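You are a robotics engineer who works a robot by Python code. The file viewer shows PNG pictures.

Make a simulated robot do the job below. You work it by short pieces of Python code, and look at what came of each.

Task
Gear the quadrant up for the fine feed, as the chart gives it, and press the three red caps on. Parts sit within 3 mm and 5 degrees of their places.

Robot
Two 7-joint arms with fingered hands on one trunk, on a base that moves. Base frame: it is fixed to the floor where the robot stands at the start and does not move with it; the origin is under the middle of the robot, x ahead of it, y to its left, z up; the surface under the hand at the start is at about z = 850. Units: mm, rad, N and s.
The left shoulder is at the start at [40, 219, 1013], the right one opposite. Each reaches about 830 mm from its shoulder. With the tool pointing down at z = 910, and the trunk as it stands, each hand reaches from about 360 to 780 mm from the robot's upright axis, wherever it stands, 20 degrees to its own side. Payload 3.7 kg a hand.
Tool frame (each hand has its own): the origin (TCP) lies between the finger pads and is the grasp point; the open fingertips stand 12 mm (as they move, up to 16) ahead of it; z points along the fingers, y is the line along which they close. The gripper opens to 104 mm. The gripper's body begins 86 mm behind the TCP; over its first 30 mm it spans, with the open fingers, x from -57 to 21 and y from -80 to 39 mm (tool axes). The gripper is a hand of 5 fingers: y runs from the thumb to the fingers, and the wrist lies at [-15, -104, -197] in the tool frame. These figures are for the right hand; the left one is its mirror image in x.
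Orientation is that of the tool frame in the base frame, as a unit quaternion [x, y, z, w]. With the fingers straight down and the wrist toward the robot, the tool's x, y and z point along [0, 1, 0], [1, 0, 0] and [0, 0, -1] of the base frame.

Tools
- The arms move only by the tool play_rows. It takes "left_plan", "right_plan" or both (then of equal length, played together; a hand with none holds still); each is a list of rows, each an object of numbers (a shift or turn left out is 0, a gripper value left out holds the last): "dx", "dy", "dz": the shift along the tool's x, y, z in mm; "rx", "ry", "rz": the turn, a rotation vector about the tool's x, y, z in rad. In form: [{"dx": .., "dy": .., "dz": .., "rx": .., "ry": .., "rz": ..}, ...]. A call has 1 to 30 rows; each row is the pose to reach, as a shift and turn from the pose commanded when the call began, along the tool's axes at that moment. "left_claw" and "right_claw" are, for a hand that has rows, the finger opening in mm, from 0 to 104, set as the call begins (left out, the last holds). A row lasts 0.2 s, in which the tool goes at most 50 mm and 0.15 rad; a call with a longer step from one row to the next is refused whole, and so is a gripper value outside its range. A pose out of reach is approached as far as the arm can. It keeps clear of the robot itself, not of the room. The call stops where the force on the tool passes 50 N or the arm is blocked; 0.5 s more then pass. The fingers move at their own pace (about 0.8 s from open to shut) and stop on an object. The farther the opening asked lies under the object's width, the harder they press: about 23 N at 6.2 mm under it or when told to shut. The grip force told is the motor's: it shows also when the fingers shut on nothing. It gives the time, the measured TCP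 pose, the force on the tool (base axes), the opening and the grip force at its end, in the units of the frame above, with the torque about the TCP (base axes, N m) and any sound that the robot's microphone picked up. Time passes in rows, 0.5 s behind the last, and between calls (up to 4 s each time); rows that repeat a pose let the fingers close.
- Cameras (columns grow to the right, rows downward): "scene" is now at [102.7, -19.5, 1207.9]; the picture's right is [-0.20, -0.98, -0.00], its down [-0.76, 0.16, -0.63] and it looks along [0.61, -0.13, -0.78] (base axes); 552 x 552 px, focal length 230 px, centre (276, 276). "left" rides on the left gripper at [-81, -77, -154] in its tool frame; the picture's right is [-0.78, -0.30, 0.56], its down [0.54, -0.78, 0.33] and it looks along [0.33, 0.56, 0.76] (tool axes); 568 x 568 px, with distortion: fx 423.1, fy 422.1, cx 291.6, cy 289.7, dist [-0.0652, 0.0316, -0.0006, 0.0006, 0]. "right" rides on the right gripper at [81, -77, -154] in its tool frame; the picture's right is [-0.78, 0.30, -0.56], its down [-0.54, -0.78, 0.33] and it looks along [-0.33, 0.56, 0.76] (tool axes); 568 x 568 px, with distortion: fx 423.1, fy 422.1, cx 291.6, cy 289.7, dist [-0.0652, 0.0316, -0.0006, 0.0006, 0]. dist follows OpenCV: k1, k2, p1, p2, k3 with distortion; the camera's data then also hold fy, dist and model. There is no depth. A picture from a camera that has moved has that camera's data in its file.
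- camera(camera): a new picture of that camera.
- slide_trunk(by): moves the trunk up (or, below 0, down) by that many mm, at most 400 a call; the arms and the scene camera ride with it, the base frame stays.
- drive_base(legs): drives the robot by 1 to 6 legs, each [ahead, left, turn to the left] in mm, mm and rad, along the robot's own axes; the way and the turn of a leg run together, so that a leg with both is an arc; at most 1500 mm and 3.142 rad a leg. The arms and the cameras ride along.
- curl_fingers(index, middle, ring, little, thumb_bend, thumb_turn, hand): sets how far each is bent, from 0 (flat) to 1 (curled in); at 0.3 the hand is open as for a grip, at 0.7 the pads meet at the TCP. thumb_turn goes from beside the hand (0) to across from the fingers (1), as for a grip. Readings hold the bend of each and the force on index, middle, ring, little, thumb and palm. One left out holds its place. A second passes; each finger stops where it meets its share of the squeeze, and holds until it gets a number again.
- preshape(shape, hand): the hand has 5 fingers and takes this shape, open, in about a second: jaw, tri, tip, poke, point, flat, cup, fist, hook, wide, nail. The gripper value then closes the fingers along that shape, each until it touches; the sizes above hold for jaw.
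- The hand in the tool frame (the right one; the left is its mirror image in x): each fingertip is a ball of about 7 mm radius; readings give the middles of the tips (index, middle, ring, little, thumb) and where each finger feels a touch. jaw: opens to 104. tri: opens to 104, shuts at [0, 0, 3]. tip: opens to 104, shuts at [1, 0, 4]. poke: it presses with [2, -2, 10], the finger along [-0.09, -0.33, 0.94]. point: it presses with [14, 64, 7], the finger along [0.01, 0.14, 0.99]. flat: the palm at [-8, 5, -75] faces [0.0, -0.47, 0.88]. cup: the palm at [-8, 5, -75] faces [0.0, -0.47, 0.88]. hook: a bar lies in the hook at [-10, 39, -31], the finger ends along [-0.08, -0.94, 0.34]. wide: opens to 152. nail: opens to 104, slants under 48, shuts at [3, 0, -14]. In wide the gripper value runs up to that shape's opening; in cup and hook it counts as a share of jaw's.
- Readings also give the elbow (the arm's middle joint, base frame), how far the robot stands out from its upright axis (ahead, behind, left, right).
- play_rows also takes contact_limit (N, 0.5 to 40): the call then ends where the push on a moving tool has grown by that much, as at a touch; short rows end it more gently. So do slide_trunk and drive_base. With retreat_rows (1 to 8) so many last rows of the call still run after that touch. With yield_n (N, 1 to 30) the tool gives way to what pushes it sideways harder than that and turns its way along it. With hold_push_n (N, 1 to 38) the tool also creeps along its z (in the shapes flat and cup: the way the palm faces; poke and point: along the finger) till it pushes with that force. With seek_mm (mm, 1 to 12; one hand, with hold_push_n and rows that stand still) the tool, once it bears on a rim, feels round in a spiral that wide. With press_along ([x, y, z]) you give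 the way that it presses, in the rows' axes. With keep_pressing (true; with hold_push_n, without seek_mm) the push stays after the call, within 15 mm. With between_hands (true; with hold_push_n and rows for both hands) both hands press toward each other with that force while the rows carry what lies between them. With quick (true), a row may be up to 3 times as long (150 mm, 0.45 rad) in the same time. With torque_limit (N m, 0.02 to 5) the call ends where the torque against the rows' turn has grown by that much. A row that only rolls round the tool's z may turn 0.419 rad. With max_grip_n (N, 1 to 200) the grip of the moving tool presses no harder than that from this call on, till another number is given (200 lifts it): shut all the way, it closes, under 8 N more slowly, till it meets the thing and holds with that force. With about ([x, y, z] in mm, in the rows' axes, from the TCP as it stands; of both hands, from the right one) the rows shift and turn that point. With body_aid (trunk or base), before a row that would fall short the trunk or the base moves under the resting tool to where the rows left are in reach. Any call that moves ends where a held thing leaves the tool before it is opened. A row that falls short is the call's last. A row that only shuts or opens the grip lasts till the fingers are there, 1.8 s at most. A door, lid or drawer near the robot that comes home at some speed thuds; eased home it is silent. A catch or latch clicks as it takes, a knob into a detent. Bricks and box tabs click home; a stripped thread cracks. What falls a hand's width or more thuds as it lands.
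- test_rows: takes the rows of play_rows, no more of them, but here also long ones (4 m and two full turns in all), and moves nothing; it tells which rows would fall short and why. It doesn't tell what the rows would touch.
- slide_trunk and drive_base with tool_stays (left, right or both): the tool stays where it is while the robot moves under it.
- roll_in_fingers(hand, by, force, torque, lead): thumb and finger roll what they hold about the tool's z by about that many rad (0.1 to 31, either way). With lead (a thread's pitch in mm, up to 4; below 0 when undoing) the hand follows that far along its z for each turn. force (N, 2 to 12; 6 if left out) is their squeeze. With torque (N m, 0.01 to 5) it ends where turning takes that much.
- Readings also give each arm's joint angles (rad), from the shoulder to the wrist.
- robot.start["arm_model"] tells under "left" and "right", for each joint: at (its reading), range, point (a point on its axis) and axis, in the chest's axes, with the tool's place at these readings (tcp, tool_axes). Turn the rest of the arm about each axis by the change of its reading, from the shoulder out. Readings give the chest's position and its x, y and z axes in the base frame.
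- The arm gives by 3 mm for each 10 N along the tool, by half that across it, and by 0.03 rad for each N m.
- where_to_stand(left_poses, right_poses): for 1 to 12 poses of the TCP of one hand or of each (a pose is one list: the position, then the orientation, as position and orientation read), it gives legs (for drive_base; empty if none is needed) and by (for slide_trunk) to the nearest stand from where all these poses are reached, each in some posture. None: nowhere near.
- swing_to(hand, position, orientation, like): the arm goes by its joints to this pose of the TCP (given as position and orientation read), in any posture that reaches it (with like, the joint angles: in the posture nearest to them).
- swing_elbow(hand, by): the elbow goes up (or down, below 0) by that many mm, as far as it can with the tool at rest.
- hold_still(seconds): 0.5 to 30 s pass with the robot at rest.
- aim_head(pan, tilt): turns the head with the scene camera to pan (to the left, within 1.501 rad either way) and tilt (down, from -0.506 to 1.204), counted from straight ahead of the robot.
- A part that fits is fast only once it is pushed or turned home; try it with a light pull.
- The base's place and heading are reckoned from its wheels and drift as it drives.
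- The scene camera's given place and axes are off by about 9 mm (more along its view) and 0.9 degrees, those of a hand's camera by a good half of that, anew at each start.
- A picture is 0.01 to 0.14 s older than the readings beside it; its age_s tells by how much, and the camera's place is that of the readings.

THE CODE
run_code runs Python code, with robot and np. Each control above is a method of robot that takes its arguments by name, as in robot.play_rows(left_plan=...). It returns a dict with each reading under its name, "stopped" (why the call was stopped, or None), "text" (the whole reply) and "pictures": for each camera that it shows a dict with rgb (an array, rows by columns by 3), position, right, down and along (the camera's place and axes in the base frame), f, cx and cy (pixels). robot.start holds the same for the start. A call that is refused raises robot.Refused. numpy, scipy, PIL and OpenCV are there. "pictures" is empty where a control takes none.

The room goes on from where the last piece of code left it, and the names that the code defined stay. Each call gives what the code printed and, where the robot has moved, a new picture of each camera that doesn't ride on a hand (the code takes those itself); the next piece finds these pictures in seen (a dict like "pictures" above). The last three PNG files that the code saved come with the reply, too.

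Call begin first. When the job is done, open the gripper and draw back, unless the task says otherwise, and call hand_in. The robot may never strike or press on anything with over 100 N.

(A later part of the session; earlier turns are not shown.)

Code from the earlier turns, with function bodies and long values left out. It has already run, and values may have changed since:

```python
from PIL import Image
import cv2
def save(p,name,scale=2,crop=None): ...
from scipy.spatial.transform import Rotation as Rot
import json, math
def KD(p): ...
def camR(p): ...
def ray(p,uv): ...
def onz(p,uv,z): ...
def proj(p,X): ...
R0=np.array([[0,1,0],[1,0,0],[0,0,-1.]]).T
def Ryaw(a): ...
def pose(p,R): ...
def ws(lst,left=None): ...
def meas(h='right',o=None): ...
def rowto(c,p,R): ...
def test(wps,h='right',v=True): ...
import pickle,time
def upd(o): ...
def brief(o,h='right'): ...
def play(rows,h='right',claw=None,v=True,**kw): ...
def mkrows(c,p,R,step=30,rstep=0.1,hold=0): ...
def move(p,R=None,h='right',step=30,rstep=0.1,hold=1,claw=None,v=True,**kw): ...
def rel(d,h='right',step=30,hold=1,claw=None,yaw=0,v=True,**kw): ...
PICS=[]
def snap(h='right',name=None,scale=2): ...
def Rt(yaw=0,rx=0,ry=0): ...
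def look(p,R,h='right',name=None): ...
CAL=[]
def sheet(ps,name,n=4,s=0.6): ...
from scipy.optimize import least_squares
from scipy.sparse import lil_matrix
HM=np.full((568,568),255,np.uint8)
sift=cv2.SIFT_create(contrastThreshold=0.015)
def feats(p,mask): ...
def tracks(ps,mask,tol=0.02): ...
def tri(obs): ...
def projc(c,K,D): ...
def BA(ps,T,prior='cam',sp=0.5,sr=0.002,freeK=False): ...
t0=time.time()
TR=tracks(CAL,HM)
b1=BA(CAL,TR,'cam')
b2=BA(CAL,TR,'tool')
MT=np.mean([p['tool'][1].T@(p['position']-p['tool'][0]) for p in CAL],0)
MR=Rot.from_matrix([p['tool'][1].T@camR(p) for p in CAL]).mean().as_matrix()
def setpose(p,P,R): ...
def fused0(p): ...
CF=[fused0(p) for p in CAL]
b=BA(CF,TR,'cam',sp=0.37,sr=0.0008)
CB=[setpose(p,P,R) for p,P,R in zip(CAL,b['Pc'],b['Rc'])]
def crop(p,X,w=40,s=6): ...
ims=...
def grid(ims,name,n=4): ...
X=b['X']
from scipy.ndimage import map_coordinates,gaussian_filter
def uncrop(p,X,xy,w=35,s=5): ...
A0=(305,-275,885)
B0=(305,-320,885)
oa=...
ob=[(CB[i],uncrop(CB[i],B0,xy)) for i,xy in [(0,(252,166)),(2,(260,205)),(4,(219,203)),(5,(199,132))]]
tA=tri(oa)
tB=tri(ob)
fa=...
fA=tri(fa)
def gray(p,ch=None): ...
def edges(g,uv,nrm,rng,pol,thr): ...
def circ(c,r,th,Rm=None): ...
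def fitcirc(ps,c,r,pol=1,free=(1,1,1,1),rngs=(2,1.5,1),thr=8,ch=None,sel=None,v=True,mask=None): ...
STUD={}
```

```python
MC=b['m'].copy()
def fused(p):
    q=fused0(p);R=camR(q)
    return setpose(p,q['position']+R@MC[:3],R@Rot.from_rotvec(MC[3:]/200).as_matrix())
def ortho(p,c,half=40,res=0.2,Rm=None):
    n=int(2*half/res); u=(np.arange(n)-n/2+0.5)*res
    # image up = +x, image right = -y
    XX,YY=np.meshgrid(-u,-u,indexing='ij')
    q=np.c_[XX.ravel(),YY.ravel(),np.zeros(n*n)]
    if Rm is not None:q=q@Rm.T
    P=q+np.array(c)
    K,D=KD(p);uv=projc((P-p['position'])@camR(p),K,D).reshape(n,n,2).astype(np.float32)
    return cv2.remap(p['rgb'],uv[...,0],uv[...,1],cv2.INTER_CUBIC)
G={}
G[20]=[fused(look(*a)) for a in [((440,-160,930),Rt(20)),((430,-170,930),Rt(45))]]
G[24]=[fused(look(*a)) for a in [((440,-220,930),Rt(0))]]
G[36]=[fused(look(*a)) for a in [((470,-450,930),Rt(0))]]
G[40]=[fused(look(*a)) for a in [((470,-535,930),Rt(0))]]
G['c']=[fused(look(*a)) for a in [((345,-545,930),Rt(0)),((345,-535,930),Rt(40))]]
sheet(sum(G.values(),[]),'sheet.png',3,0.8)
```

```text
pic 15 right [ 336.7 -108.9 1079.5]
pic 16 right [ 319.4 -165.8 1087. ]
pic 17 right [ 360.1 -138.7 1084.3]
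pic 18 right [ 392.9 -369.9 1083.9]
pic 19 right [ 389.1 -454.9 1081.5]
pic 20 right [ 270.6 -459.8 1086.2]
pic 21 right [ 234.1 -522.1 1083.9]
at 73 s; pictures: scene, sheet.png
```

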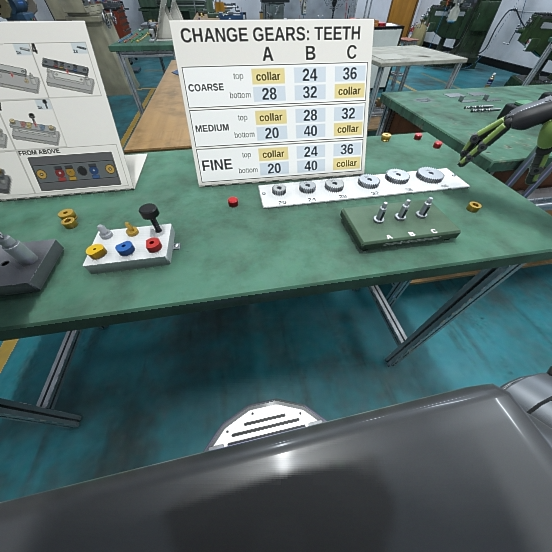

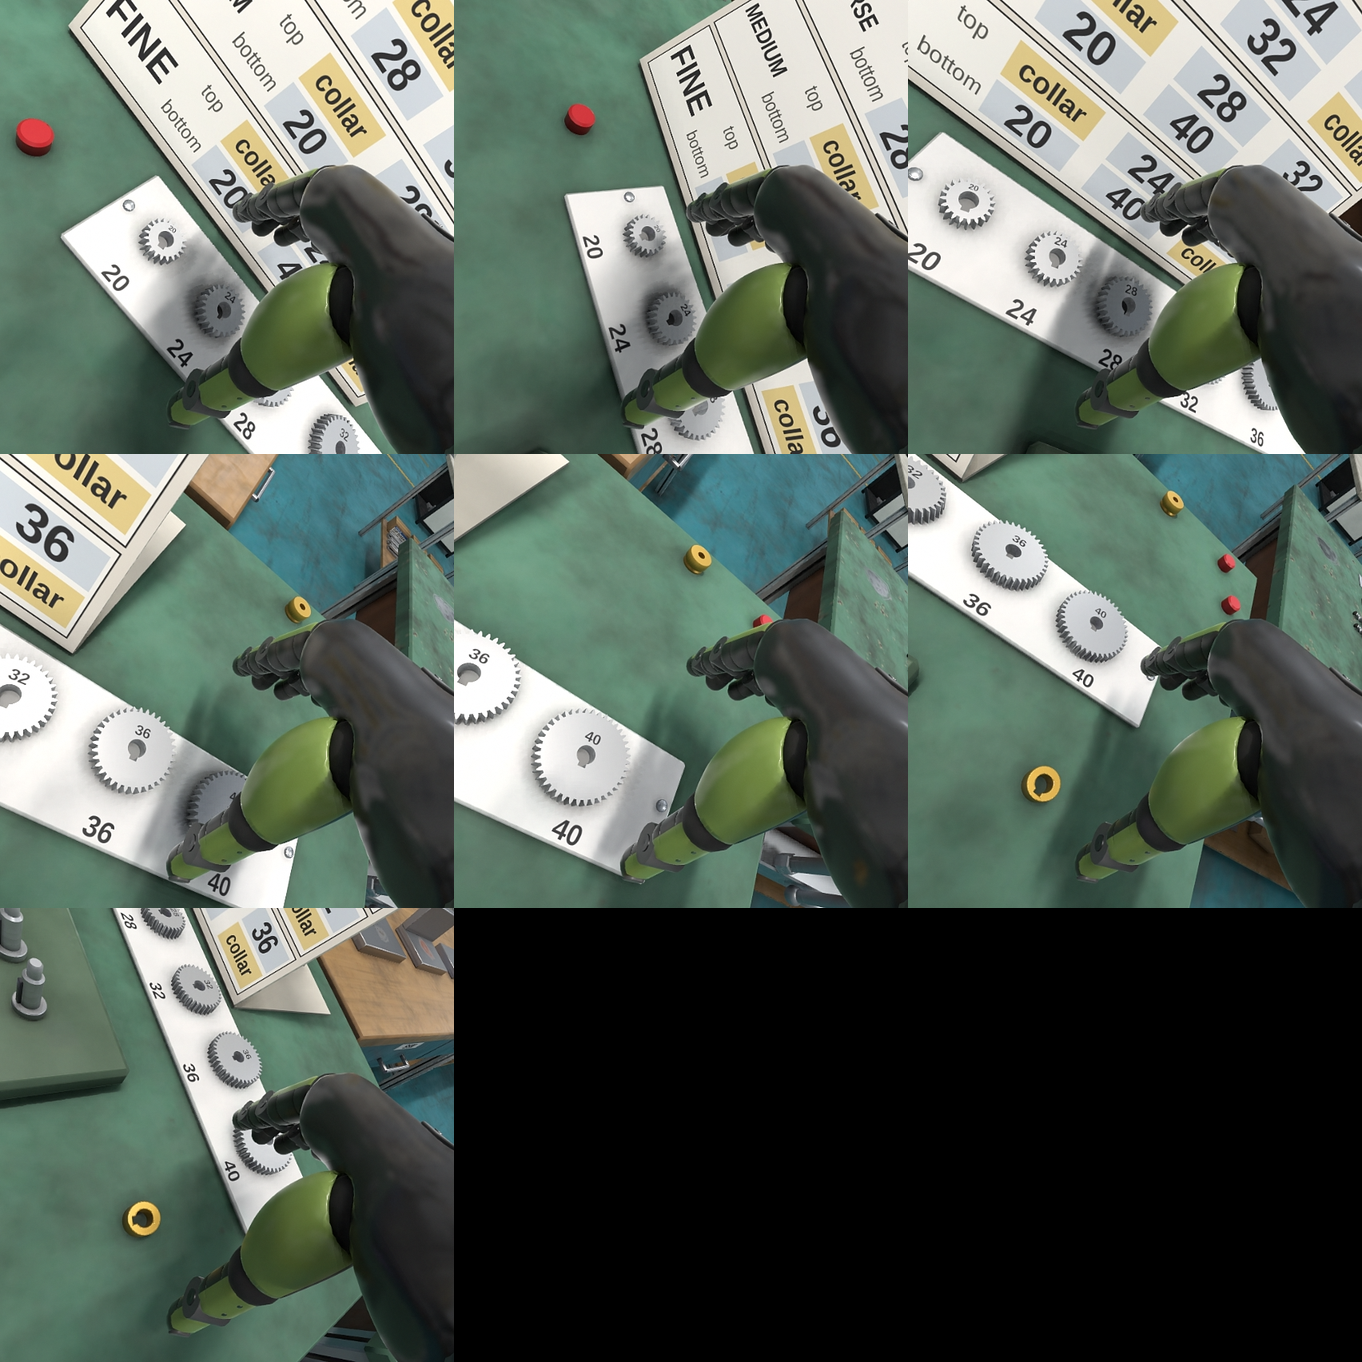

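```python
ALL=[p for p in PICS if p['h']=='right' and p['id']>=3]
TR=tracks(ALL,HM)
b=BA([fused0(p) for p in ALL],TR,'cam',sp=0.37,sr=0.0008);MC=b['m'].copy()
CB=[setpose(p,P,R) for p,P,R in zip(ALL,b['Pc'],b['Rc'])];byid={p['id']:p for p in CB}
for n in 'ABC':
    t,fl=STUD[n];STUD[n]=(fitcirc(CB,t[:3],t[3],1,mask=HM),fitcirc(CB,fl[:3],fl[3],1,mask=HM))
X=b['X'];ch=X[(X[:,0]>505)&(X[:,2]>872)&(X[:,1]>-350)&(X[:,0]<700)]
s=least_squares(lambda a:a[0]+a[1]*ch[:,1]+a[2]*(ch[:,2]-850)-ch[:,0],[520,0,0.3],loss='cauchy');print('chart x=',s.x.round(3).tolist(),len(ch))
ims=[]
for pid,c in [(17,(468,-116,868)),(17,(467,-183,868)),(18,(470,-418,868)),(19,(460,-500,868))]:
    ims.append(ortho(byid[pid],c,35,0.1))
grid(ims,'g.png',2)
```

```text
cam tracks 623 obs 2730 it 54 cost 3037.3112142867594 med px 0.15363882414574626
 mount [ 3.9  -1.3   1.61] [-0.21  0.34 -0.05] k [-0. -0.  0.]  e std [0.43 0.24 0.38 0.11 0.1  0.12]
circle [ 302.45 -278.31  914.85    3.05] n 576 mad 0.104
circle [ 302.58 -278.32  879.95    9.65] n 498 mad 0.193
circle [ 301.31 -323.3   914.97    3.04] n 605 mad 0.112
circle [ 301.42 -323.33  879.94    9.67] n 567 mad 0.196
circle [ 300.25 -368.32  915.15    3.07] n 664 mad 0.195
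circle [ 300.3  -368.34  879.82    9.73] n 578 mad 0.308
chart x= [524.711, 0.051, 0.577] 362
at 73 s; pictures: g.png
```

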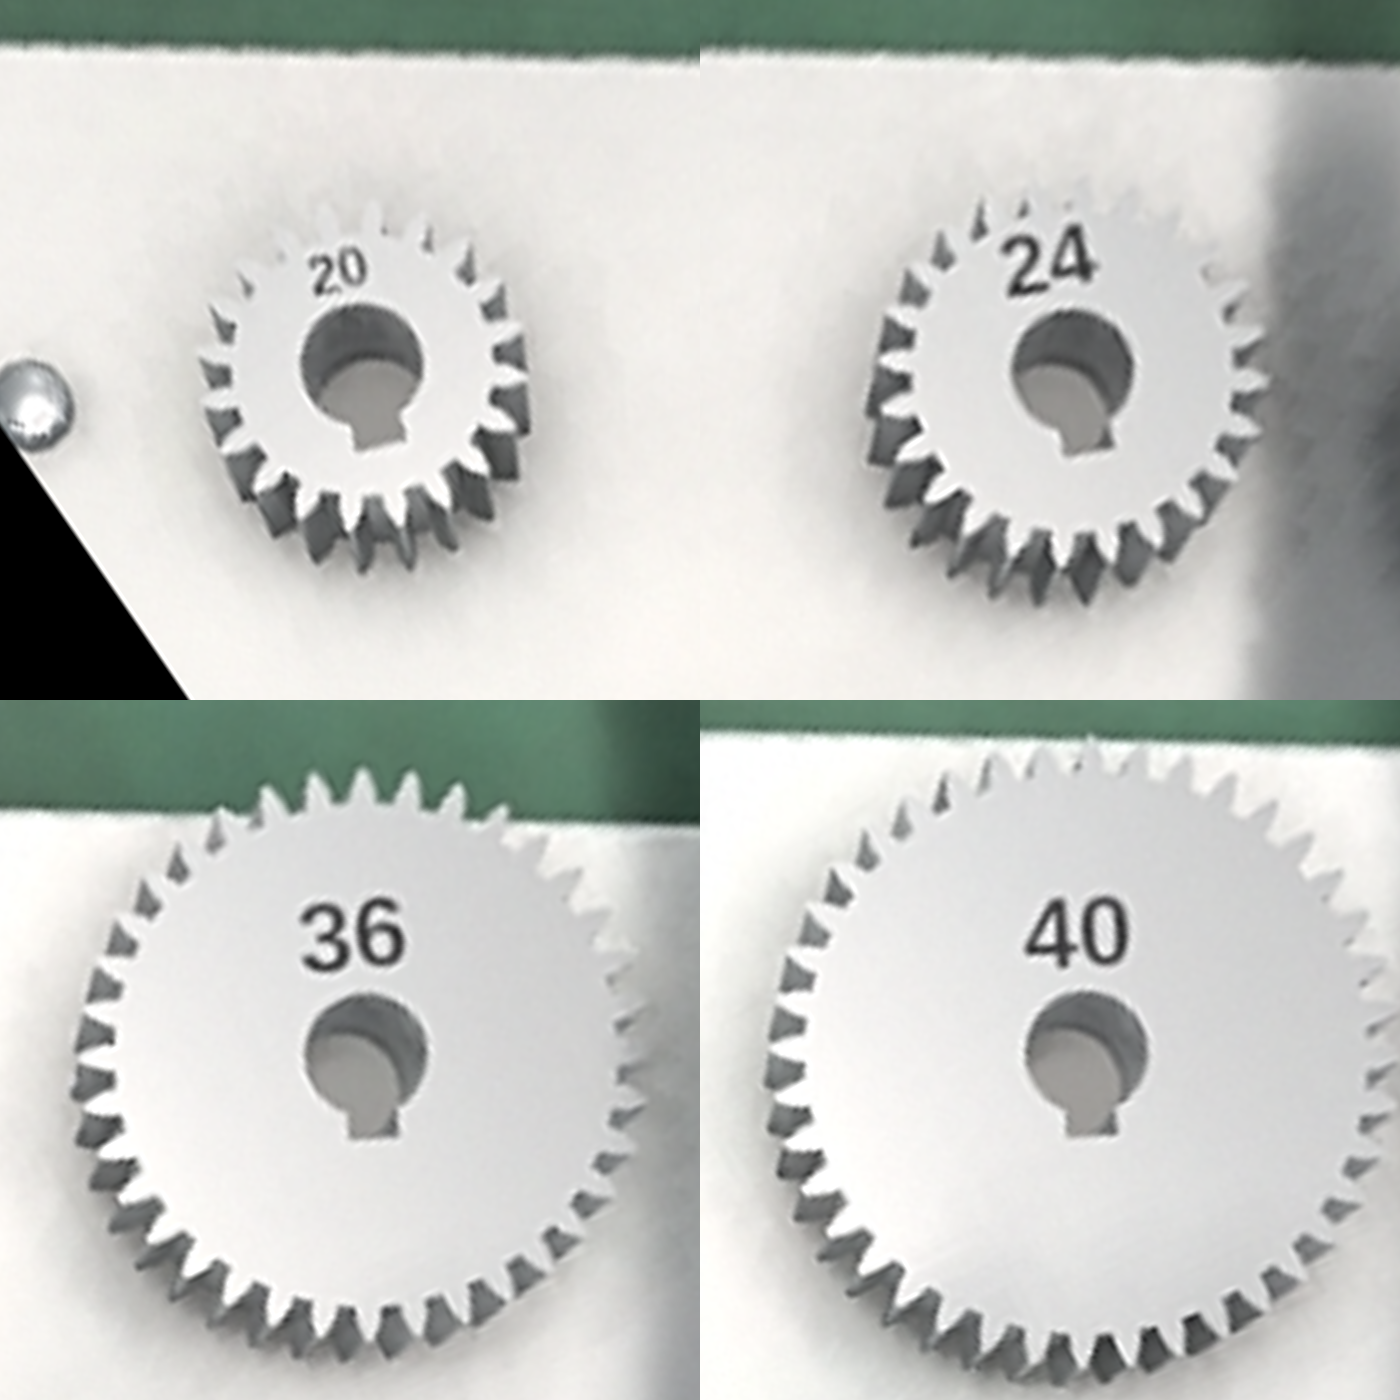

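```python
move((345,-500,960),R0,v=False)
o=upd(robot.preshape(shape='tri',hand='right'));print(o['right_fingertips'],o['right_bend'])
ims=[]
Z=[dict(dx=0)]
TIPS={}
for g in (80,63,45,33,22):
    o=play(Z*4,claw=g,v=False);print(g,o['right_finger_gap'],o['right_fingertips']);TIPS[g]=o['right_fingertips']
    if g in(63,22):ims.append(snap())
o=upd(robot.preshape(shape='tip',hand='right'))
for g in (63,33,22):
    o=play(Z*4,claw=g,v=False);print(g,o['right_finger_gap'],o['right_fingertips'])
    if g in(63,22):ims.append(snap())
o=upd(robot.preshape(shape='nail',hand='right'))
for g in (63,33,22):
    o=play(Z*4,claw=g,v=False);print(g,o['right_finger_gap'],o['right_fingertips'])
    if g in(33,22):ims.append(snap())
sheet(ims,'sheet.png',3,0.8)
```

```text
[[8.0, 57.6, 3.6], [-8.3, 59.1, 4.3], [-25.5, -7.6, -54.2], [-36.4, -9.1, -56.2], [0.4, -59.6, 2.5]] [0.31, 0.3, 0.94, 0.93, 0.3, 0.97]
80 78.9 [[9.5, 46.9, 3.9], [-8.4, 46.9, 4.0], [-25.0, -7.6, -54.5], [-37.1, -8.1, -61.7], [0.0, -48.5, 3.0]]
63 62.0 [[8.7, 38.3, 3.9], [-9.2, 37.7, 4.4], [-25.1, -7.2, -55.5], [-35.7, -8.4, -62.0], [0.6, -38.8, 2.9]]
pic 22 right [ 265.7 -418.8 1114.7]
45 45.6 [[8.7, 29.2, 4.2], [-8.7, 28.4, 4.1], [-24.9, -6.2, -55.1], [-35.8, -8.3, -60.5], [-0.2, -31.3, 2.7]]
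33 32.1 [[8.1, 22.7, 4.3], [-9.4, 24.6, 4.0], [-24.9, -6.2, -55.1], [-35.7, -7.8, -62.8], [0.9, -24.1, 2.6]]
22 20.1 [[7.6, 16.8, 4.0], [-8.8, 18.1, 3.0], [-24.9, -6.2, -55.1], [-35.7, -7.8, -62.8], [0.0, -18.2, 3.1]]
pic 23 right [ 265.8 -418.8 1114.7]
63 63.0 [[1.3, 38.4, 3.6], [-8.5, -3.0, -47.2], [-24.9, -6.2, -55.1], [-36.7, -8.4, -61.9], [0.4, -39.3, 2.8]]
pic 24 right [ 265.8 -418.8 1114.7]
33 33.0 [[-0.5, 23.8, 3.9], [-8.5, -3.0, -47.2], [-24.9, -6.2, -55.1], [-36.4, -8.2, -61.9], [0.1, -23.8, 2.1]]
22 22.7 [[0.3, 17.7, 3.6], [-8.5, -3.0, -47.2], [-24.9, -6.2, -55.1], [-36.4, -8.2, -61.9], [0.6, -19.0, 2.8]]
pic 25 right [ 265.8 -418.8 1114.7]
63 62.8 [[-0.4, 39.0, -3.1], [-8.5, -3.0, -47.2], [-24.8, -7.3, -55.4], [-36.8, -8.1, -61.2], [0.3, -39.1, -2.9]]
33 32.9 [[2.1, 24.1, -13.5], [-8.5, -3.0, -47.2], [-25.6, -6.7, -55.2], [-36.8, -8.1, -61.2], [1.9, -23.4, -14.2]]
pic 26 right [ 265.7 -418.8 1114.7]
22 21.9 [[3.7, 18.3, -14.4], [-8.5, -3.0, -47.2], [-25.6, -6.7, -55.2], [-37.0, -8.0, -62.5], [2.0, -18.2, -14.8]]
pic 27 right [ 265.7 -418.8 1114.7]
at 95 s; pictures: scene, sheet.png
```

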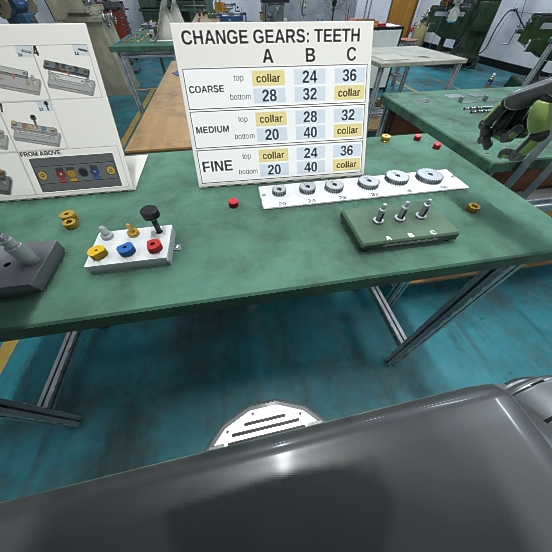

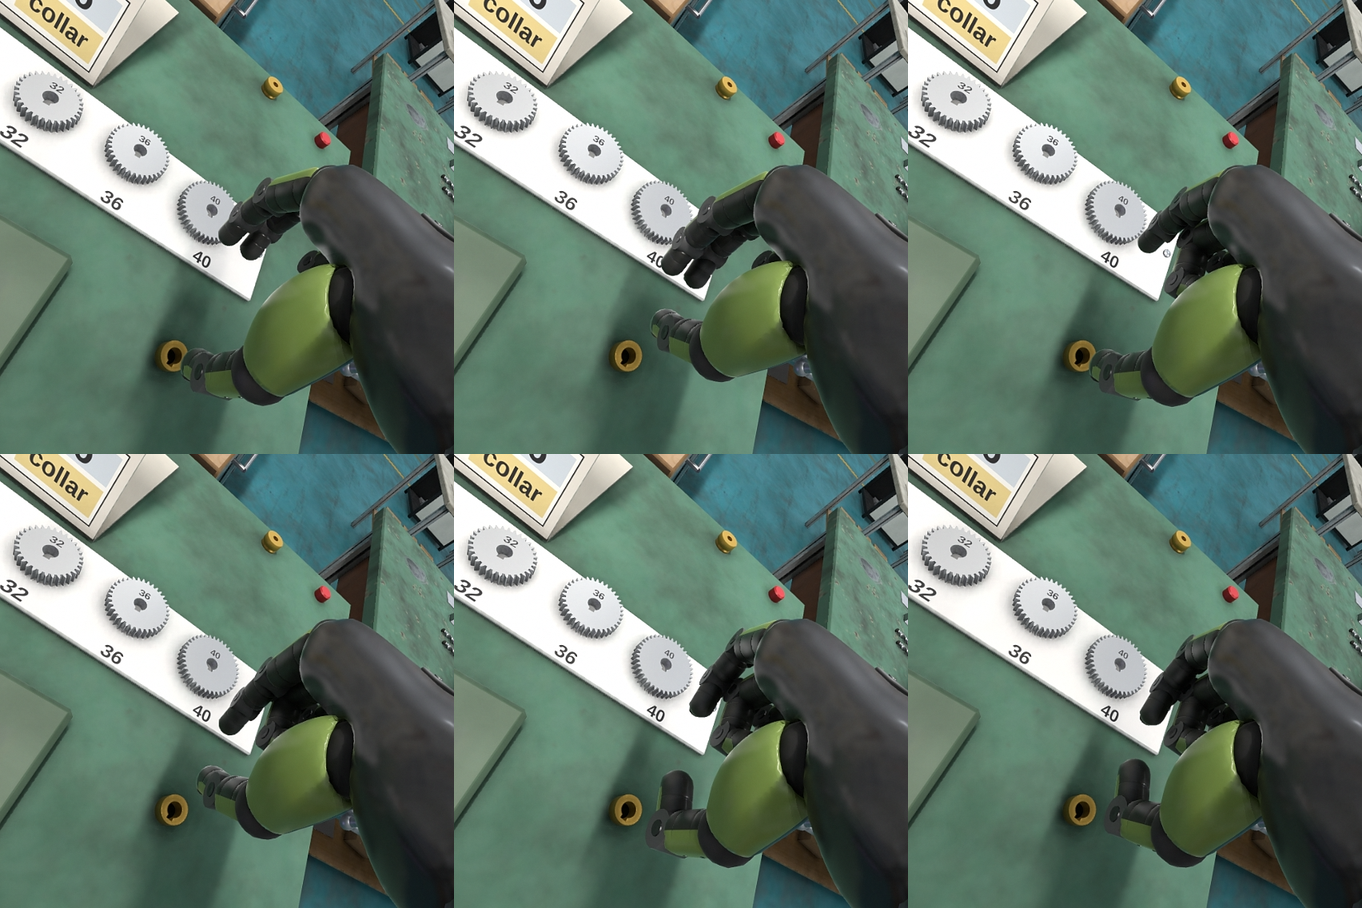

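```python
# outline models: points (n,2) and outward normals (material -> air); keyway along local -x
def seg(a,b,n,flip=False):
    a=np.array(a,float);b=np.array(b,float);t=(np.arange(n)+0.5)/n
    d=(b-a)/np.linalg.norm(b-a);nn=np.array([d[1],-d[0]])*(-1 if flip else 1)
    return a+t[:,None]*(b-a),np.tile(nn,(n,1))
def bore_model(rb=6.2,kw=2.5,kd=8.2):
    a0=math.asin(kw/rb)+0.15;th=np.linspace(-np.pi+a0,np.pi-a0,36)
    P=[np.c_[rb*np.cos(th),rb*np.sin(th)]];N=[-np.c_[np.cos(th),np.sin(th)]]
    x0=math.sqrt(rb*rb-kw*kw)+0.5
    for a,b_,n,nn in [((-x0,kw),(-kd+0.5,kw),4,(0,-1)),((-x0,-kw),(-kd+0.5,-kw),4,(0,1)),((-kd,-kw+0.6),(-kd,kw-0.6),6,(1,0))]:
        p,_=seg(a,b_,n);P.append(p);N.append(np.tile(nn,(n,1)))
    return np.vstack(P),np.vstack(N)
def ring_model(r):
    th=np.linspace(0,2*np.pi,60,endpoint=False);n=np.c_[np.cos(th),np.sin(th)];return r*n,n
def teeth_model(z,w0=1.2,w1=0.55,rf=-1.9):
    rp=0.75*z;ph=0 if z in(20,24) else 0.5;P=[];N=[]
    for k in range(z):
        a=2*np.pi*(k+ph)/z;M=np.array([[np.cos(a),-np.sin(a)],[np.sin(a),np.cos(a)]])
        p,n=seg((rp-1.0,-w0),(rp+1.0,-w1),2);P.append(p@M.T);N.append(n@M.T)
        p,n=seg((rp-1.0,w0),(rp+1.0,w1),2,True);P.append(p@M.T);N.append(n@M.T)
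        a+=np.pi/z;n=np.array([[np.cos(a),np.sin(a)]]);P.append((rp+rf)*n);N.append(n)
    return np.vstack(P),np.vstack(N)
def model(kind,sh=None):
    sh=SH[kind] if sh is None else sh
    if kind=='cap': return ring_model(sh[0])
    b_=bore_model(*sh[:3])
    o=ring_model(sh[3]) if kind=='c' else teeth_model(kind,*sh[3:])
    return np.vstack([b_[0],o[0]]),np.vstack([b_[1],o[1]])
SH={k:np.array([6.2,2.5,8.2,1.2,0.55,-1.9]) for k in(20,24,36,40)};SH['c']=np.array([6.2,2.5,8.2,11.]);SH['cap']=np.array([8.])
def Rx6(x): return Rot.from_rotvec(np.radians([x[4],x[5],0])).as_matrix()@Rot.from_euler('z',x[3],degrees=True).as_matrix()
def to3(x,P): return np.c_[P,np.zeros(len(P))]@Rx6(x).T+x[:3]
def pj(p,X):
    K,D=KD(p);return projc((np.atleast_2d(X)-p['position'])@camR(p),K,D)
def fitpart(ps,kind,x0,free=(1,1,1,1,0,0),fsh=False,rngs=(3,2,1.5,1,1),thr=6,masks=None,v=True,name=None,pol=1,ch=None,ret=False):
    x=np.array(x0,float);fr=np.array(free,bool);sh=SH[kind].copy();nf=fr.sum()
    if ch is None: ch=(1,0,0) if kind=='cap' else (0.8,0.5,-0.3) if kind=='c' else None
    gs=[gray(p,ch) for p in ps]
    for rng in rngs:
        P,N=model(kind,sh);O=[]
        for i,(p,g) in enumerate(zip(ps,gs)):
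            uv=pj(p,to3(x,P));tg=pj(p,to3(x,P+0.1*np.c_[-N[:,1],N[:,0]]))-uv
            n=np.c_[tg[:,1],-tg[:,0]];n/=np.linalg.norm(n,axis=1)[:,None]
            n*=np.sign(np.sum(n*(pj(p,to3(x,P+0.1*N))-uv),1))[:,None]
            e,ok,mx=edges(g,uv,n,rng,pol,thr)
            m=masks[i] if isinstance(masks,list) else masks
            if m is not None: ok&=m[np.clip(uv[:,1],0,567).astype(int),np.clip(uv[:,0],0,567).astype(int)]>0
            O.append((p,ok,e[ok],n[ok],np.minimum(1,mx[ok]/20)))
        def f(y):
            z=x.copy();z[fr]=y[:nf];Pm=model(kind,y[nf:])[0] if fsh else P
            X=to3(z,Pm)
            return np.concatenate([w*np.sum((pj(p,X[ok])-e)*n,1) for p,ok,e,n,w in O if ok.sum()])
        s=least_squares(f,np.r_[x[fr],sh] if fsh else x[fr],loss='cauchy',f_scale=0.25);x[fr]=s.x[:nf]
        if fsh:sh=s.x[nf:]
    if v:print(kind,x,sh if fsh else '','n',len(s.fun),'mad',np.median(np.abs(s.fun)).round(3))
    if name: Image.fromarray(overlay(ps[0],kind,x,sh)).save(name)
    if ret: return x,np.sum(np.exp(-(s.fun/0.4)**2))
    return (x,sh) if fsh else x
def overlay(p,kind,x,sh=None,size=700):
    P,N=model(kind,sh);uv=pj(p,to3(x,P));c=pj(p,x[:3])[0];w=np.abs(uv-c).max()*1.3+8;s=size/(2*w)
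    M=np.array([[s,0,(w-c[0])*s],[0,s,(w-c[1])*s]]);im=cv2.warpAffine(p['rgb'],M,(size,size),flags=cv2.INTER_CUBIC)
    for q in uv:
        a=M@np.r_[q,1];cv2.circle(im,(int(round(a[0])),int(round(a[1]))),2,(255,0,255),-1)
    return im
def vis(ps,X,rad,mask=HM):
    out=[]
    for p in ps:
        uv=pj(p,circ(X,rad,np.linspace(0,6.28,12)))
        if ((X-p['position'])@camR(p))[2]>0 and uv.min()>3 and uv.max()<564 and mask[uv[:,1].astype(int),uv[:,0].astype(int)].min()>0: out.append(p)
    return out
PART={}
ims=[]
for k,c,pid in [(20,(466.6,-117.2,868,13.5),17),(24,(465.2,-185.2,868,11),17),(36,(469.7,-419.6,868,5),18),(40,(459.8,-503.6,868,4),19)]:
    x=np.r_[c,0,0];ps=vis(CB,x[:3],0.75*k+2)
    x=fitpart(ps,k,x,rngs=(1.5,1,1));x,sh=fitpart(ps,k,x,fsh=True,rngs=(1,1));PART[k]=x;SH[k]=sh
    ims.append(overlay(byid[pid],k,x))
grid(ims,'g.png',2)
c=tri([(byid[20],np.array([1042-908,783-454])/0.8),(byid[21],np.array([143,1218-908])/0.8)]);print(c)
ps=vis(CB,c,12);x=fitpart(ps,'c',np.r_[c,0,0,0],fsh=False);x,sh=fitpart(ps,'c',x,fsh=True,rngs=(2,1,1));PART['c1']=x;SH['c']=sh
grid([overlay(byid[20],'c',x),overlay(byid[21],'c',x)],'g2.png',2)
```

```text
20 [ 466.2  -117.25  868.55   13.66    0.      0.  ]  n 1097 mad 0.101
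20 [ 466.22 -117.24  868.56   13.64    0.      0.  ] [ 6.07  2.55  8.33  1.22  0.61 -1.91] n 1098 mad 0.099
24 [ 464.59 -185.13  868.58   11.64    0.      0.  ]  n 1227 mad 0.101
24 [ 464.63 -185.12  868.59   11.65    0.      0.  ] [ 6.08  2.54  8.35  1.24  0.63 -1.9 ] n 1224 mad 0.098
36 [ 469.27 -419.48  868.57    5.65    0.      0.  ]  n 1481 mad 0.102
36 [ 469.31 -419.5   868.55    5.65    0.      0.  ] [ 6.08  2.54  8.38  1.28  0.67 -1.85] n 1484 mad 0.099
40 [ 459.47 -503.55  868.54    3.63    0.      0.  ]  n 416 mad 0.102
40 [ 459.57 -503.59  868.42    3.63    0.      0.  ] [ 6.12  2.55  8.36  1.31  0.62 -1.84] n 415 mad 0.092
[ 326.34 -523.85  859.87]
c [ 325.55 -524.1   863.97   -5.54    0.      0.  ]  n 205 mad 0.316
Traceback (most recent call last):
  File "code16", line 53, in fitpart
    s=least_squares(f,np.r_[x[fr],sh] if fsh else x[fr],loss='cauchy',f_scale=0.25);x[fr]=s.x[:nf]
  File "code16", line 50, in f
    z=x.copy();z[fr]=y[:nf];Pm=model(kind,y[nf:])[0] if fsh else P
                               ~~~~~^^^^^^^^^^^^^
  File "code16", line 27, in model
    b_=bore_model(*sh[:3])
  File "code16", line 8, in bore_model
    a0=math.asin(kw/rb)+0.15;th=np.linspace(-np.pi+a0,np.pi-a0,36)
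       ~~~~~~~~~^^^^^^^
ValueError: math domain error
at 95 s; pictures: g.png
```

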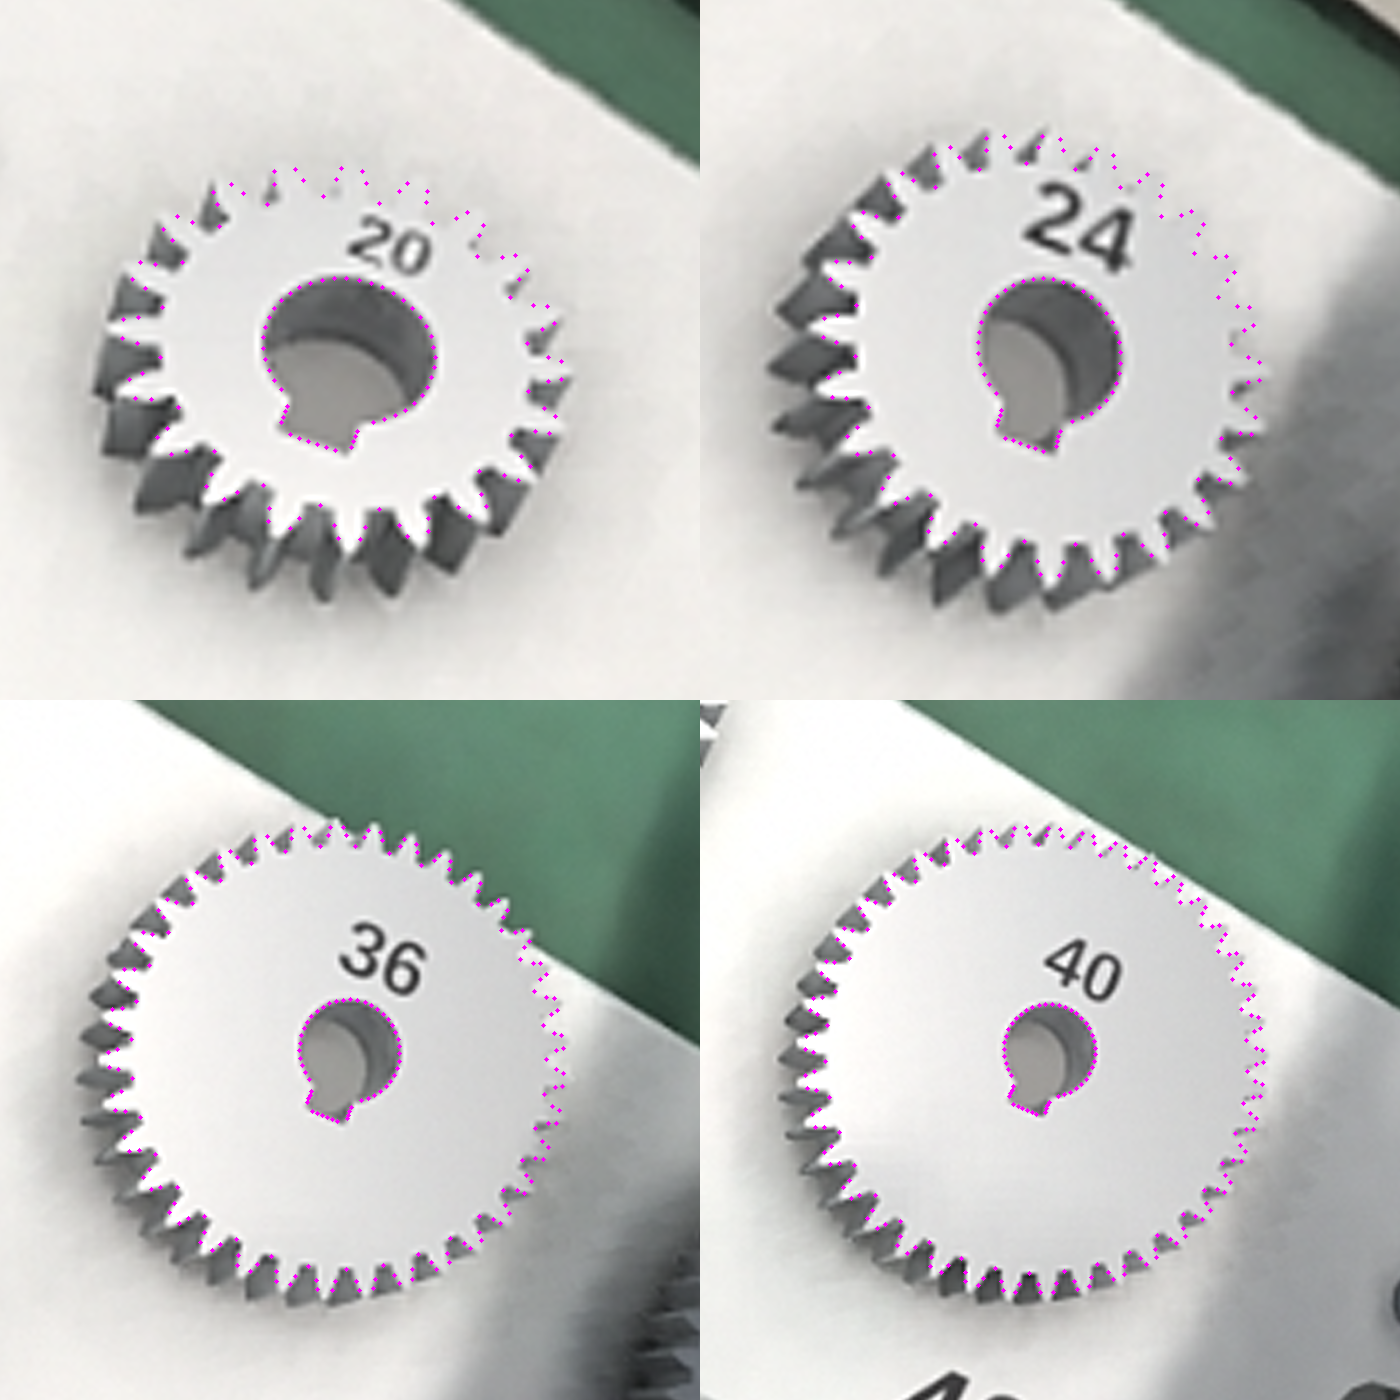

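```python
ps=[byid[20],byid[21]]
x=fitpart(ps,'c',np.r_[325.5,-524.1,864,-5,0,0],rngs=(2,1.5,1));x,sh=fitpart(ps,'c',x,fsh=True,rngs=(1.5,1,1));PART['c1']=x;SH['c']=sh
ims=[overlay(byid[20],'c',x),overlay(byid[21],'c',x)]
def draw(p,X,lines,w=30,size=700):
    c=pj(p,X)[0];s=size/(2*w);M=np.array([[s,0,(w-c[0])*s],[0,s,(w-c[1])*s]]);im=cv2.warpAffine(p['rgb'],M,(size,size),flags=cv2.INTER_CUBIC)
    for L in lines:
        for q in pj(p,L):
            a=M@np.r_[q,1];cv2.circle(im,(int(round(a[0])),int(round(a[1]))),1,(255,0,255),-1)
    return im
th=np.linspace(0,6.28,60)
def stud_lines(c,rs=5.75,zs=903,zk=901,kw=1.5,kd=7.7,yaw=-1.4):
    L=[circ((c[0],c[1],z),r,th) for z,r in[(915,3.05),(914,4),(zs,rs),(880,rs),(880,10)]]
    k=np.array([[-kd,y,z] for y in(-kw,kw) for z in np.linspace(880,zk,25)]+[[-kd,y,zk] for y in np.linspace(-kw,kw,8)])@Rot.from_euler('z',yaw,degrees=True).as_matrix().T+np.r_[c[:2],0]
    return L+[k]
cA=STUD['A'][0][:3];cC=STUD['C'][0][:3]
ims+=[draw(byid[4],cA-[0,0,18],stud_lines(cA)),draw(byid[21],cC-[0,0,18],stud_lines(cC),45)]
grid(ims,'g2.png',2)
```

```text
c [ 325.57 -524.12  863.88   -8.43    0.      0.  ]  n 210 mad 0.303
Traceback (most recent call last):
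  File "code16", line 53, in fitpart
    s=least_squares(f,np.r_[x[fr],sh] if fsh else x[fr],loss='cauchy',f_scale=0.25);x[fr]=s.x[:nf]
  File "code16", line 50, in f
    z=x.copy();z[fr]=y[:nf];Pm=model(kind,y[nf:])[0] if fsh else P
                               ~~~~~^^^^^^^^^^^^^
  File "code16", line 27, in model
    b_=bore_model(*sh[:3])
  File "code16", line 8, in bore_model
    a0=math.asin(kw/rb)+0.15;th=np.linspace(-np.pi+a0,np.pi-a0,36)
       ~~~~~~~~~^^^^^^^
ValueError: math domain error
at 95 s; pictures: none, as the robot has not moved
```

```python
ims=[ortho(byid[20],(326.3,-523.9,861.5),17.5,0.05),ortho(byid[21],(326.3,-523.9,861.5),17.5,0.05)]
def draw(p,X,lines,w=30,size=700):
    c=pj(p,X)[0];s=size/(2*w);M=np.array([[s,0,(w-c[0])*s],[0,s,(w-c[1])*s]]);im=cv2.warpAffine(p['rgb'],M,(size,size),flags=cv2.INTER_CUBIC)
    for L in lines:
        for q in pj(p,L):
            a=M@np.r_[q,1];cv2.circle(im,(int(round(a[0])),int(round(a[1]))),1,(255,0,255),-1)
    return im
th=np.linspace(0,6.28,60)
def stud_lines(c,rs=5.75,zs=903,zk=901,kw=1.5,kd=7.7,yaw=-1.4):
    L=[circ((c[0],c[1],z),r,th) for z,r in[(915,3.05),(914,4),(zs,rs),(880,rs),(880,10)]]
    k=np.array([[-kd,y,z] for y in(-kw,kw) for z in np.linspace(880,zk,25)]+[[-kd,y,zk] for y in np.linspace(-kw,kw,8)])@Rot.from_euler('z',yaw,degrees=True).as_matrix().T+np.r_[c[:2],0]
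    return L+[k]
cA=STUD['A'][0][:3];cC=STUD['C'][0][:3]
ims+=[draw(byid[4],cA-[0,0,18],stud_lines(cA)),draw(byid[21],cC-[0,0,18],stud_lines(cC),45)]
grid(ims,'g2.png',2)
```

```text
at 95 s; pictures: g2.png
```

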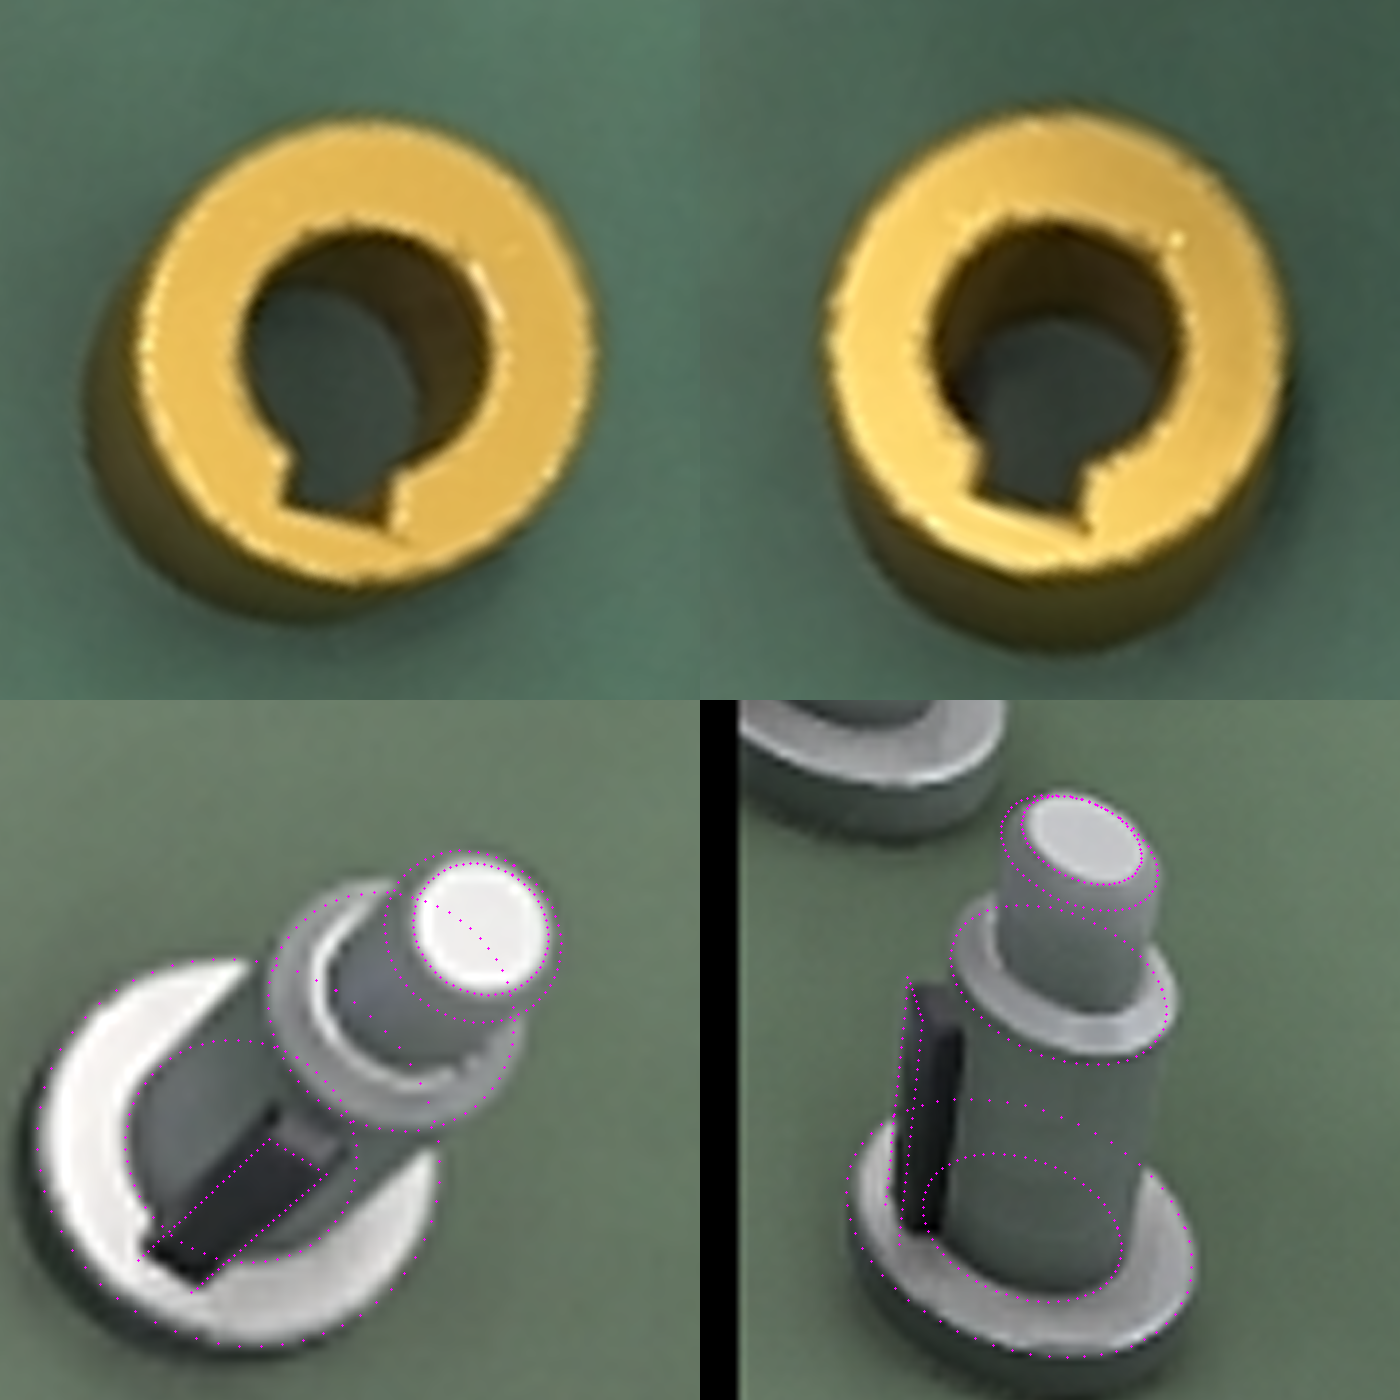

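```python
SH['c']=np.array([6.3,2.6,8.4,11.6]);ps=[byid[20],byid[21]]
x=fitpart(ps,'c',np.r_[326.3,-524.5,862,-12,0,0],rngs=(2,1.5,1));x,sh=fitpart(ps,'c',x,fsh=True,rngs=(1.5,1,1));PART['c1']=x;SH['c']=sh
upd(robot.preshape(shape='tri',hand='right'))
move((340,-585,900),R0,claw=40)
o=move((340,-585,872),R0,step=10,hold=2)
o=play([dict(dz=1.0*(i+1)) for i in range(16)],contact_limit=3)
print(o['text'])
p=fused(snap('right','r.png'))
def toolof(p):
    R=camR(p)@Rot.from_rotvec(MC[3:]/200).as_matrix().T; P=p['position']-R@MC[:3]; Rt_=R@MR.T
    return P-Rt_@MT,Rt_
print(toolof(p)[0])
o=play([dict(dz=-10),dict(dz=-30),dict(dz=-30)])
```

```text
c [ 326.13 -524.53  861.99  -11.94    0.      0.  ]  n 200 mad 0.395
c [ 325.83 -524.22  863.2   -11.12    0.      0.  ] [ 6.28  2.78  8.48 11.23] n 220 mad 0.105
t=97.4 stop=None p=[340.2, -583.7, 899.0] q=[0.706, 0.708, 0.0, 0.0] F=[1.0, 0.7, -0.2] T=[0.0, 0.0, 0.02] gap=34.7 grip=0.0 ff=[0.0, 0.0, 0.1, 0.2, 0.0, 0.1]
   right joints allow a turn about the tool's z of: [2.618, -1.047]
t=98.6 stop=None p=[338.3, -584.0, 872.0] q=[0.706, 0.708, 0.0, 0.0] F=[0.0, 1.1, 0.5] T=[0.0, 0.01, 0.02] gap=39.3 grip=0.2 ff=[0.0, 0.0, 0.0, 0.1, 0.1, 0.0]
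   left_mean force: [-0.05, -0.15, -0.21]
   right_mean force: [-0.02, -0.4, -0.15]
   right joints allow a turn about the tool's z of: [2.793, -1.047]
t=101.8 stop=stopped in row 14 (right hand): the force on the tool changed by as much as was asked; the commanded pose now lies on the row's line, as far along as the tool got p=[340.0, -586.3, 862.7] q=[0.706, 0.708, -0.001, 0.001] F=[-0.2, -0.1, 0.1] T=[-0.01, 0.01, 0.02] gap=40.8 grip=0.0 ff=[0.1, 0.0, 0.1, 0.1, 0.3, 0.1]
   right_touch: [None, None, None, None, [4.0, -32.1, 11.8]]
   right joints allow a turn about the tool's z of: [2.793, -1.222]
   stopped in row 14 (right hand): the force on the tool changed by as much as was asked; the commanded pose now lies on the row's line, as far along as the tool got
clock: 101.8
left_position: [280.1, 299.7, 1019.2]
left_orientation: [0.706, 0.708, 0.0, -0.001]
left_ft_force: [-0.1, -0.8, -0.1]
left_wrist_torque: [-0.03, 0.0, 0.02]
left_finger_gap: 103.5
left_grasp_force: 0.1
left_shape: jaw
left_bend: [0.3, 0.3, 0.3, 0.3, 0.3, 0.97]
left_finger forces: [0.0, 0.1, 0.1, 0.0, 0.0, 0.0]
left_fingertips: [[-5.3, 57.9, 2.3], [11.3, 58.8, 4.2], [28.1, 60.1, -0.3], [43.4, 57.0, -18.6], [0.1, -59.1, 2.9]]
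left_joint angles: [2.182, 1.19, -1.3, 1.993, 1.658, -1.796, 0.812]
left_elbow: [44.1, 508.6, 1034.6]
right_position: [340.0, -586.3, 862.7]
right_orientation: [0.706, 0.708, -0.001, 0.001]
right_ft_force: [-0.2, -0.1, 0.1]
right_wrist_torque: [-0.01, 0.01, 0.02]
right_finger_gap: 40.8
right_grasp_force: 0.0
right_shape: tri
right_bend: [0.55, 0.55, 0.95, 0.96, 0.54, 1.0]
right_finger forces: [0.1, 0.0, 0.1, 0.1, 0.3, 0.1]
right_fingertips: [[9.2, 26.8, 3.9], [-9.2, 26.0, 4.5], [-24.9, -7.1, -56.1], [-35.9, -8.5, -61.4], [0.2, -28.3, 2.5]]
right_touch: [-, -, -, -, [4.0, -32.1, 11.8]]
right_joint angles: [-0.426, 1.602, 0.74, 1.393, 1.648, -1.248, -0.169]
right_elbow: [-35.7, -534.5, 971.8]
right joints allow a turn about the tool's z of: [2.793, -1.222]
trunk travel left (down, up): [-192.0, 280.0]
robot x, y, heading: [-102.1, 0.4, 0.003]
stands out: [502.0, 439.0, 576.0, 649.0]
chest position: [-100.8, -0.5, 953.7]
chest axes: [[1.0, 0.0016, 0.0001], [-0.0016, 1.0, 0.0008], [-0.0001, -0.0008, 1.0]]
head pan, tilt: [-0.206, 0.894]
stopped in row 14 (right hand): the force on the tool changed by as much as was asked; the commanded pose now lies on the row's line, as far along as the tool got
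pic 28 right [ 261.9 -503.7 1015.5]
[ 339.59 -585.81  861.96]
t=102.6 stop=None p=[339.0, -586.8, 891.0] q=[0.706, 0.708, 0.0, 0.0] F=[0.2, -0.4, 0.3] T=[0.01, -0.05, -0.01] gap=40.8 grip=0.1 ff=[0.1, 0.0, 0.0, 0.0, 0.1, 0.0]
   right joints allow a turn about the tool's z of: [2.793, -1.047]
at 103 s; pictures: scene, r.png
```

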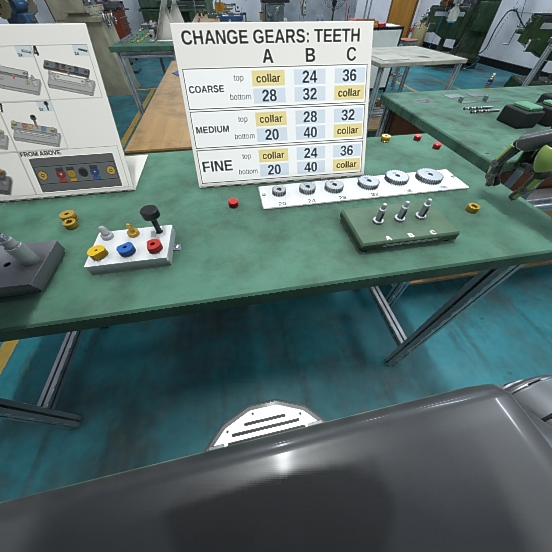

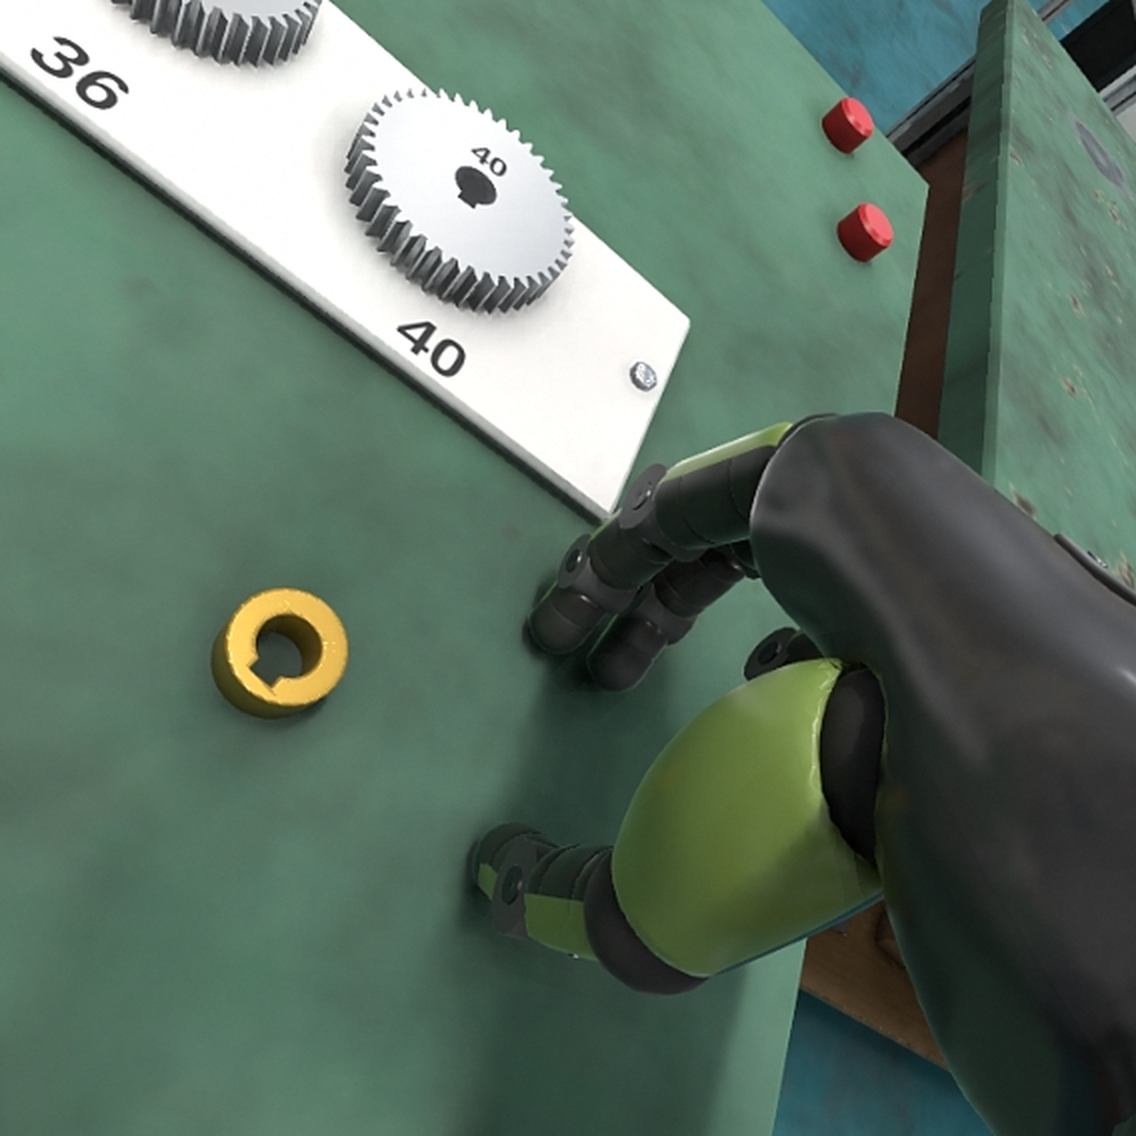

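```python
def settle(t=0.6): return upd(robot.hold_still(seconds=t))
def shot(name=None):
    settle();return fused(snap('right',name))
def loc(p,X,R):
    t,Rt_=toolof(p);return Rt_.T@(np.array(X)-t)
def yawof(R): return math.degrees(math.atan2(R[1,1],R[0,1]))
c=PART['c1']
move((c[0],c[1],895),Ryaw(-10),claw=42,v=False)
move((c[0],c[1],872),Ryaw(-10),step=10,v=False)
p=shot('r.png');x=fitpart([p],'c',c,free=(1,1,0,1,0,0),rngs=(5,3,2,1,1),name='o.png');t,R=toolof(p);print(t,yawof(R),R.T@(x[:3]-t))
```

```text
pic 29 right [ 263.5 -428.5 1027.9]
c [ 325.84 -524.27  863.2   -10.64    0.      0.  ]  n 110 mad 0.205
[ 326.26 -522.6   874.13] -10.169536113735928 [-1.7  -0.16 10.94]
at 106 s; pictures: scene, r.png, o.png
```

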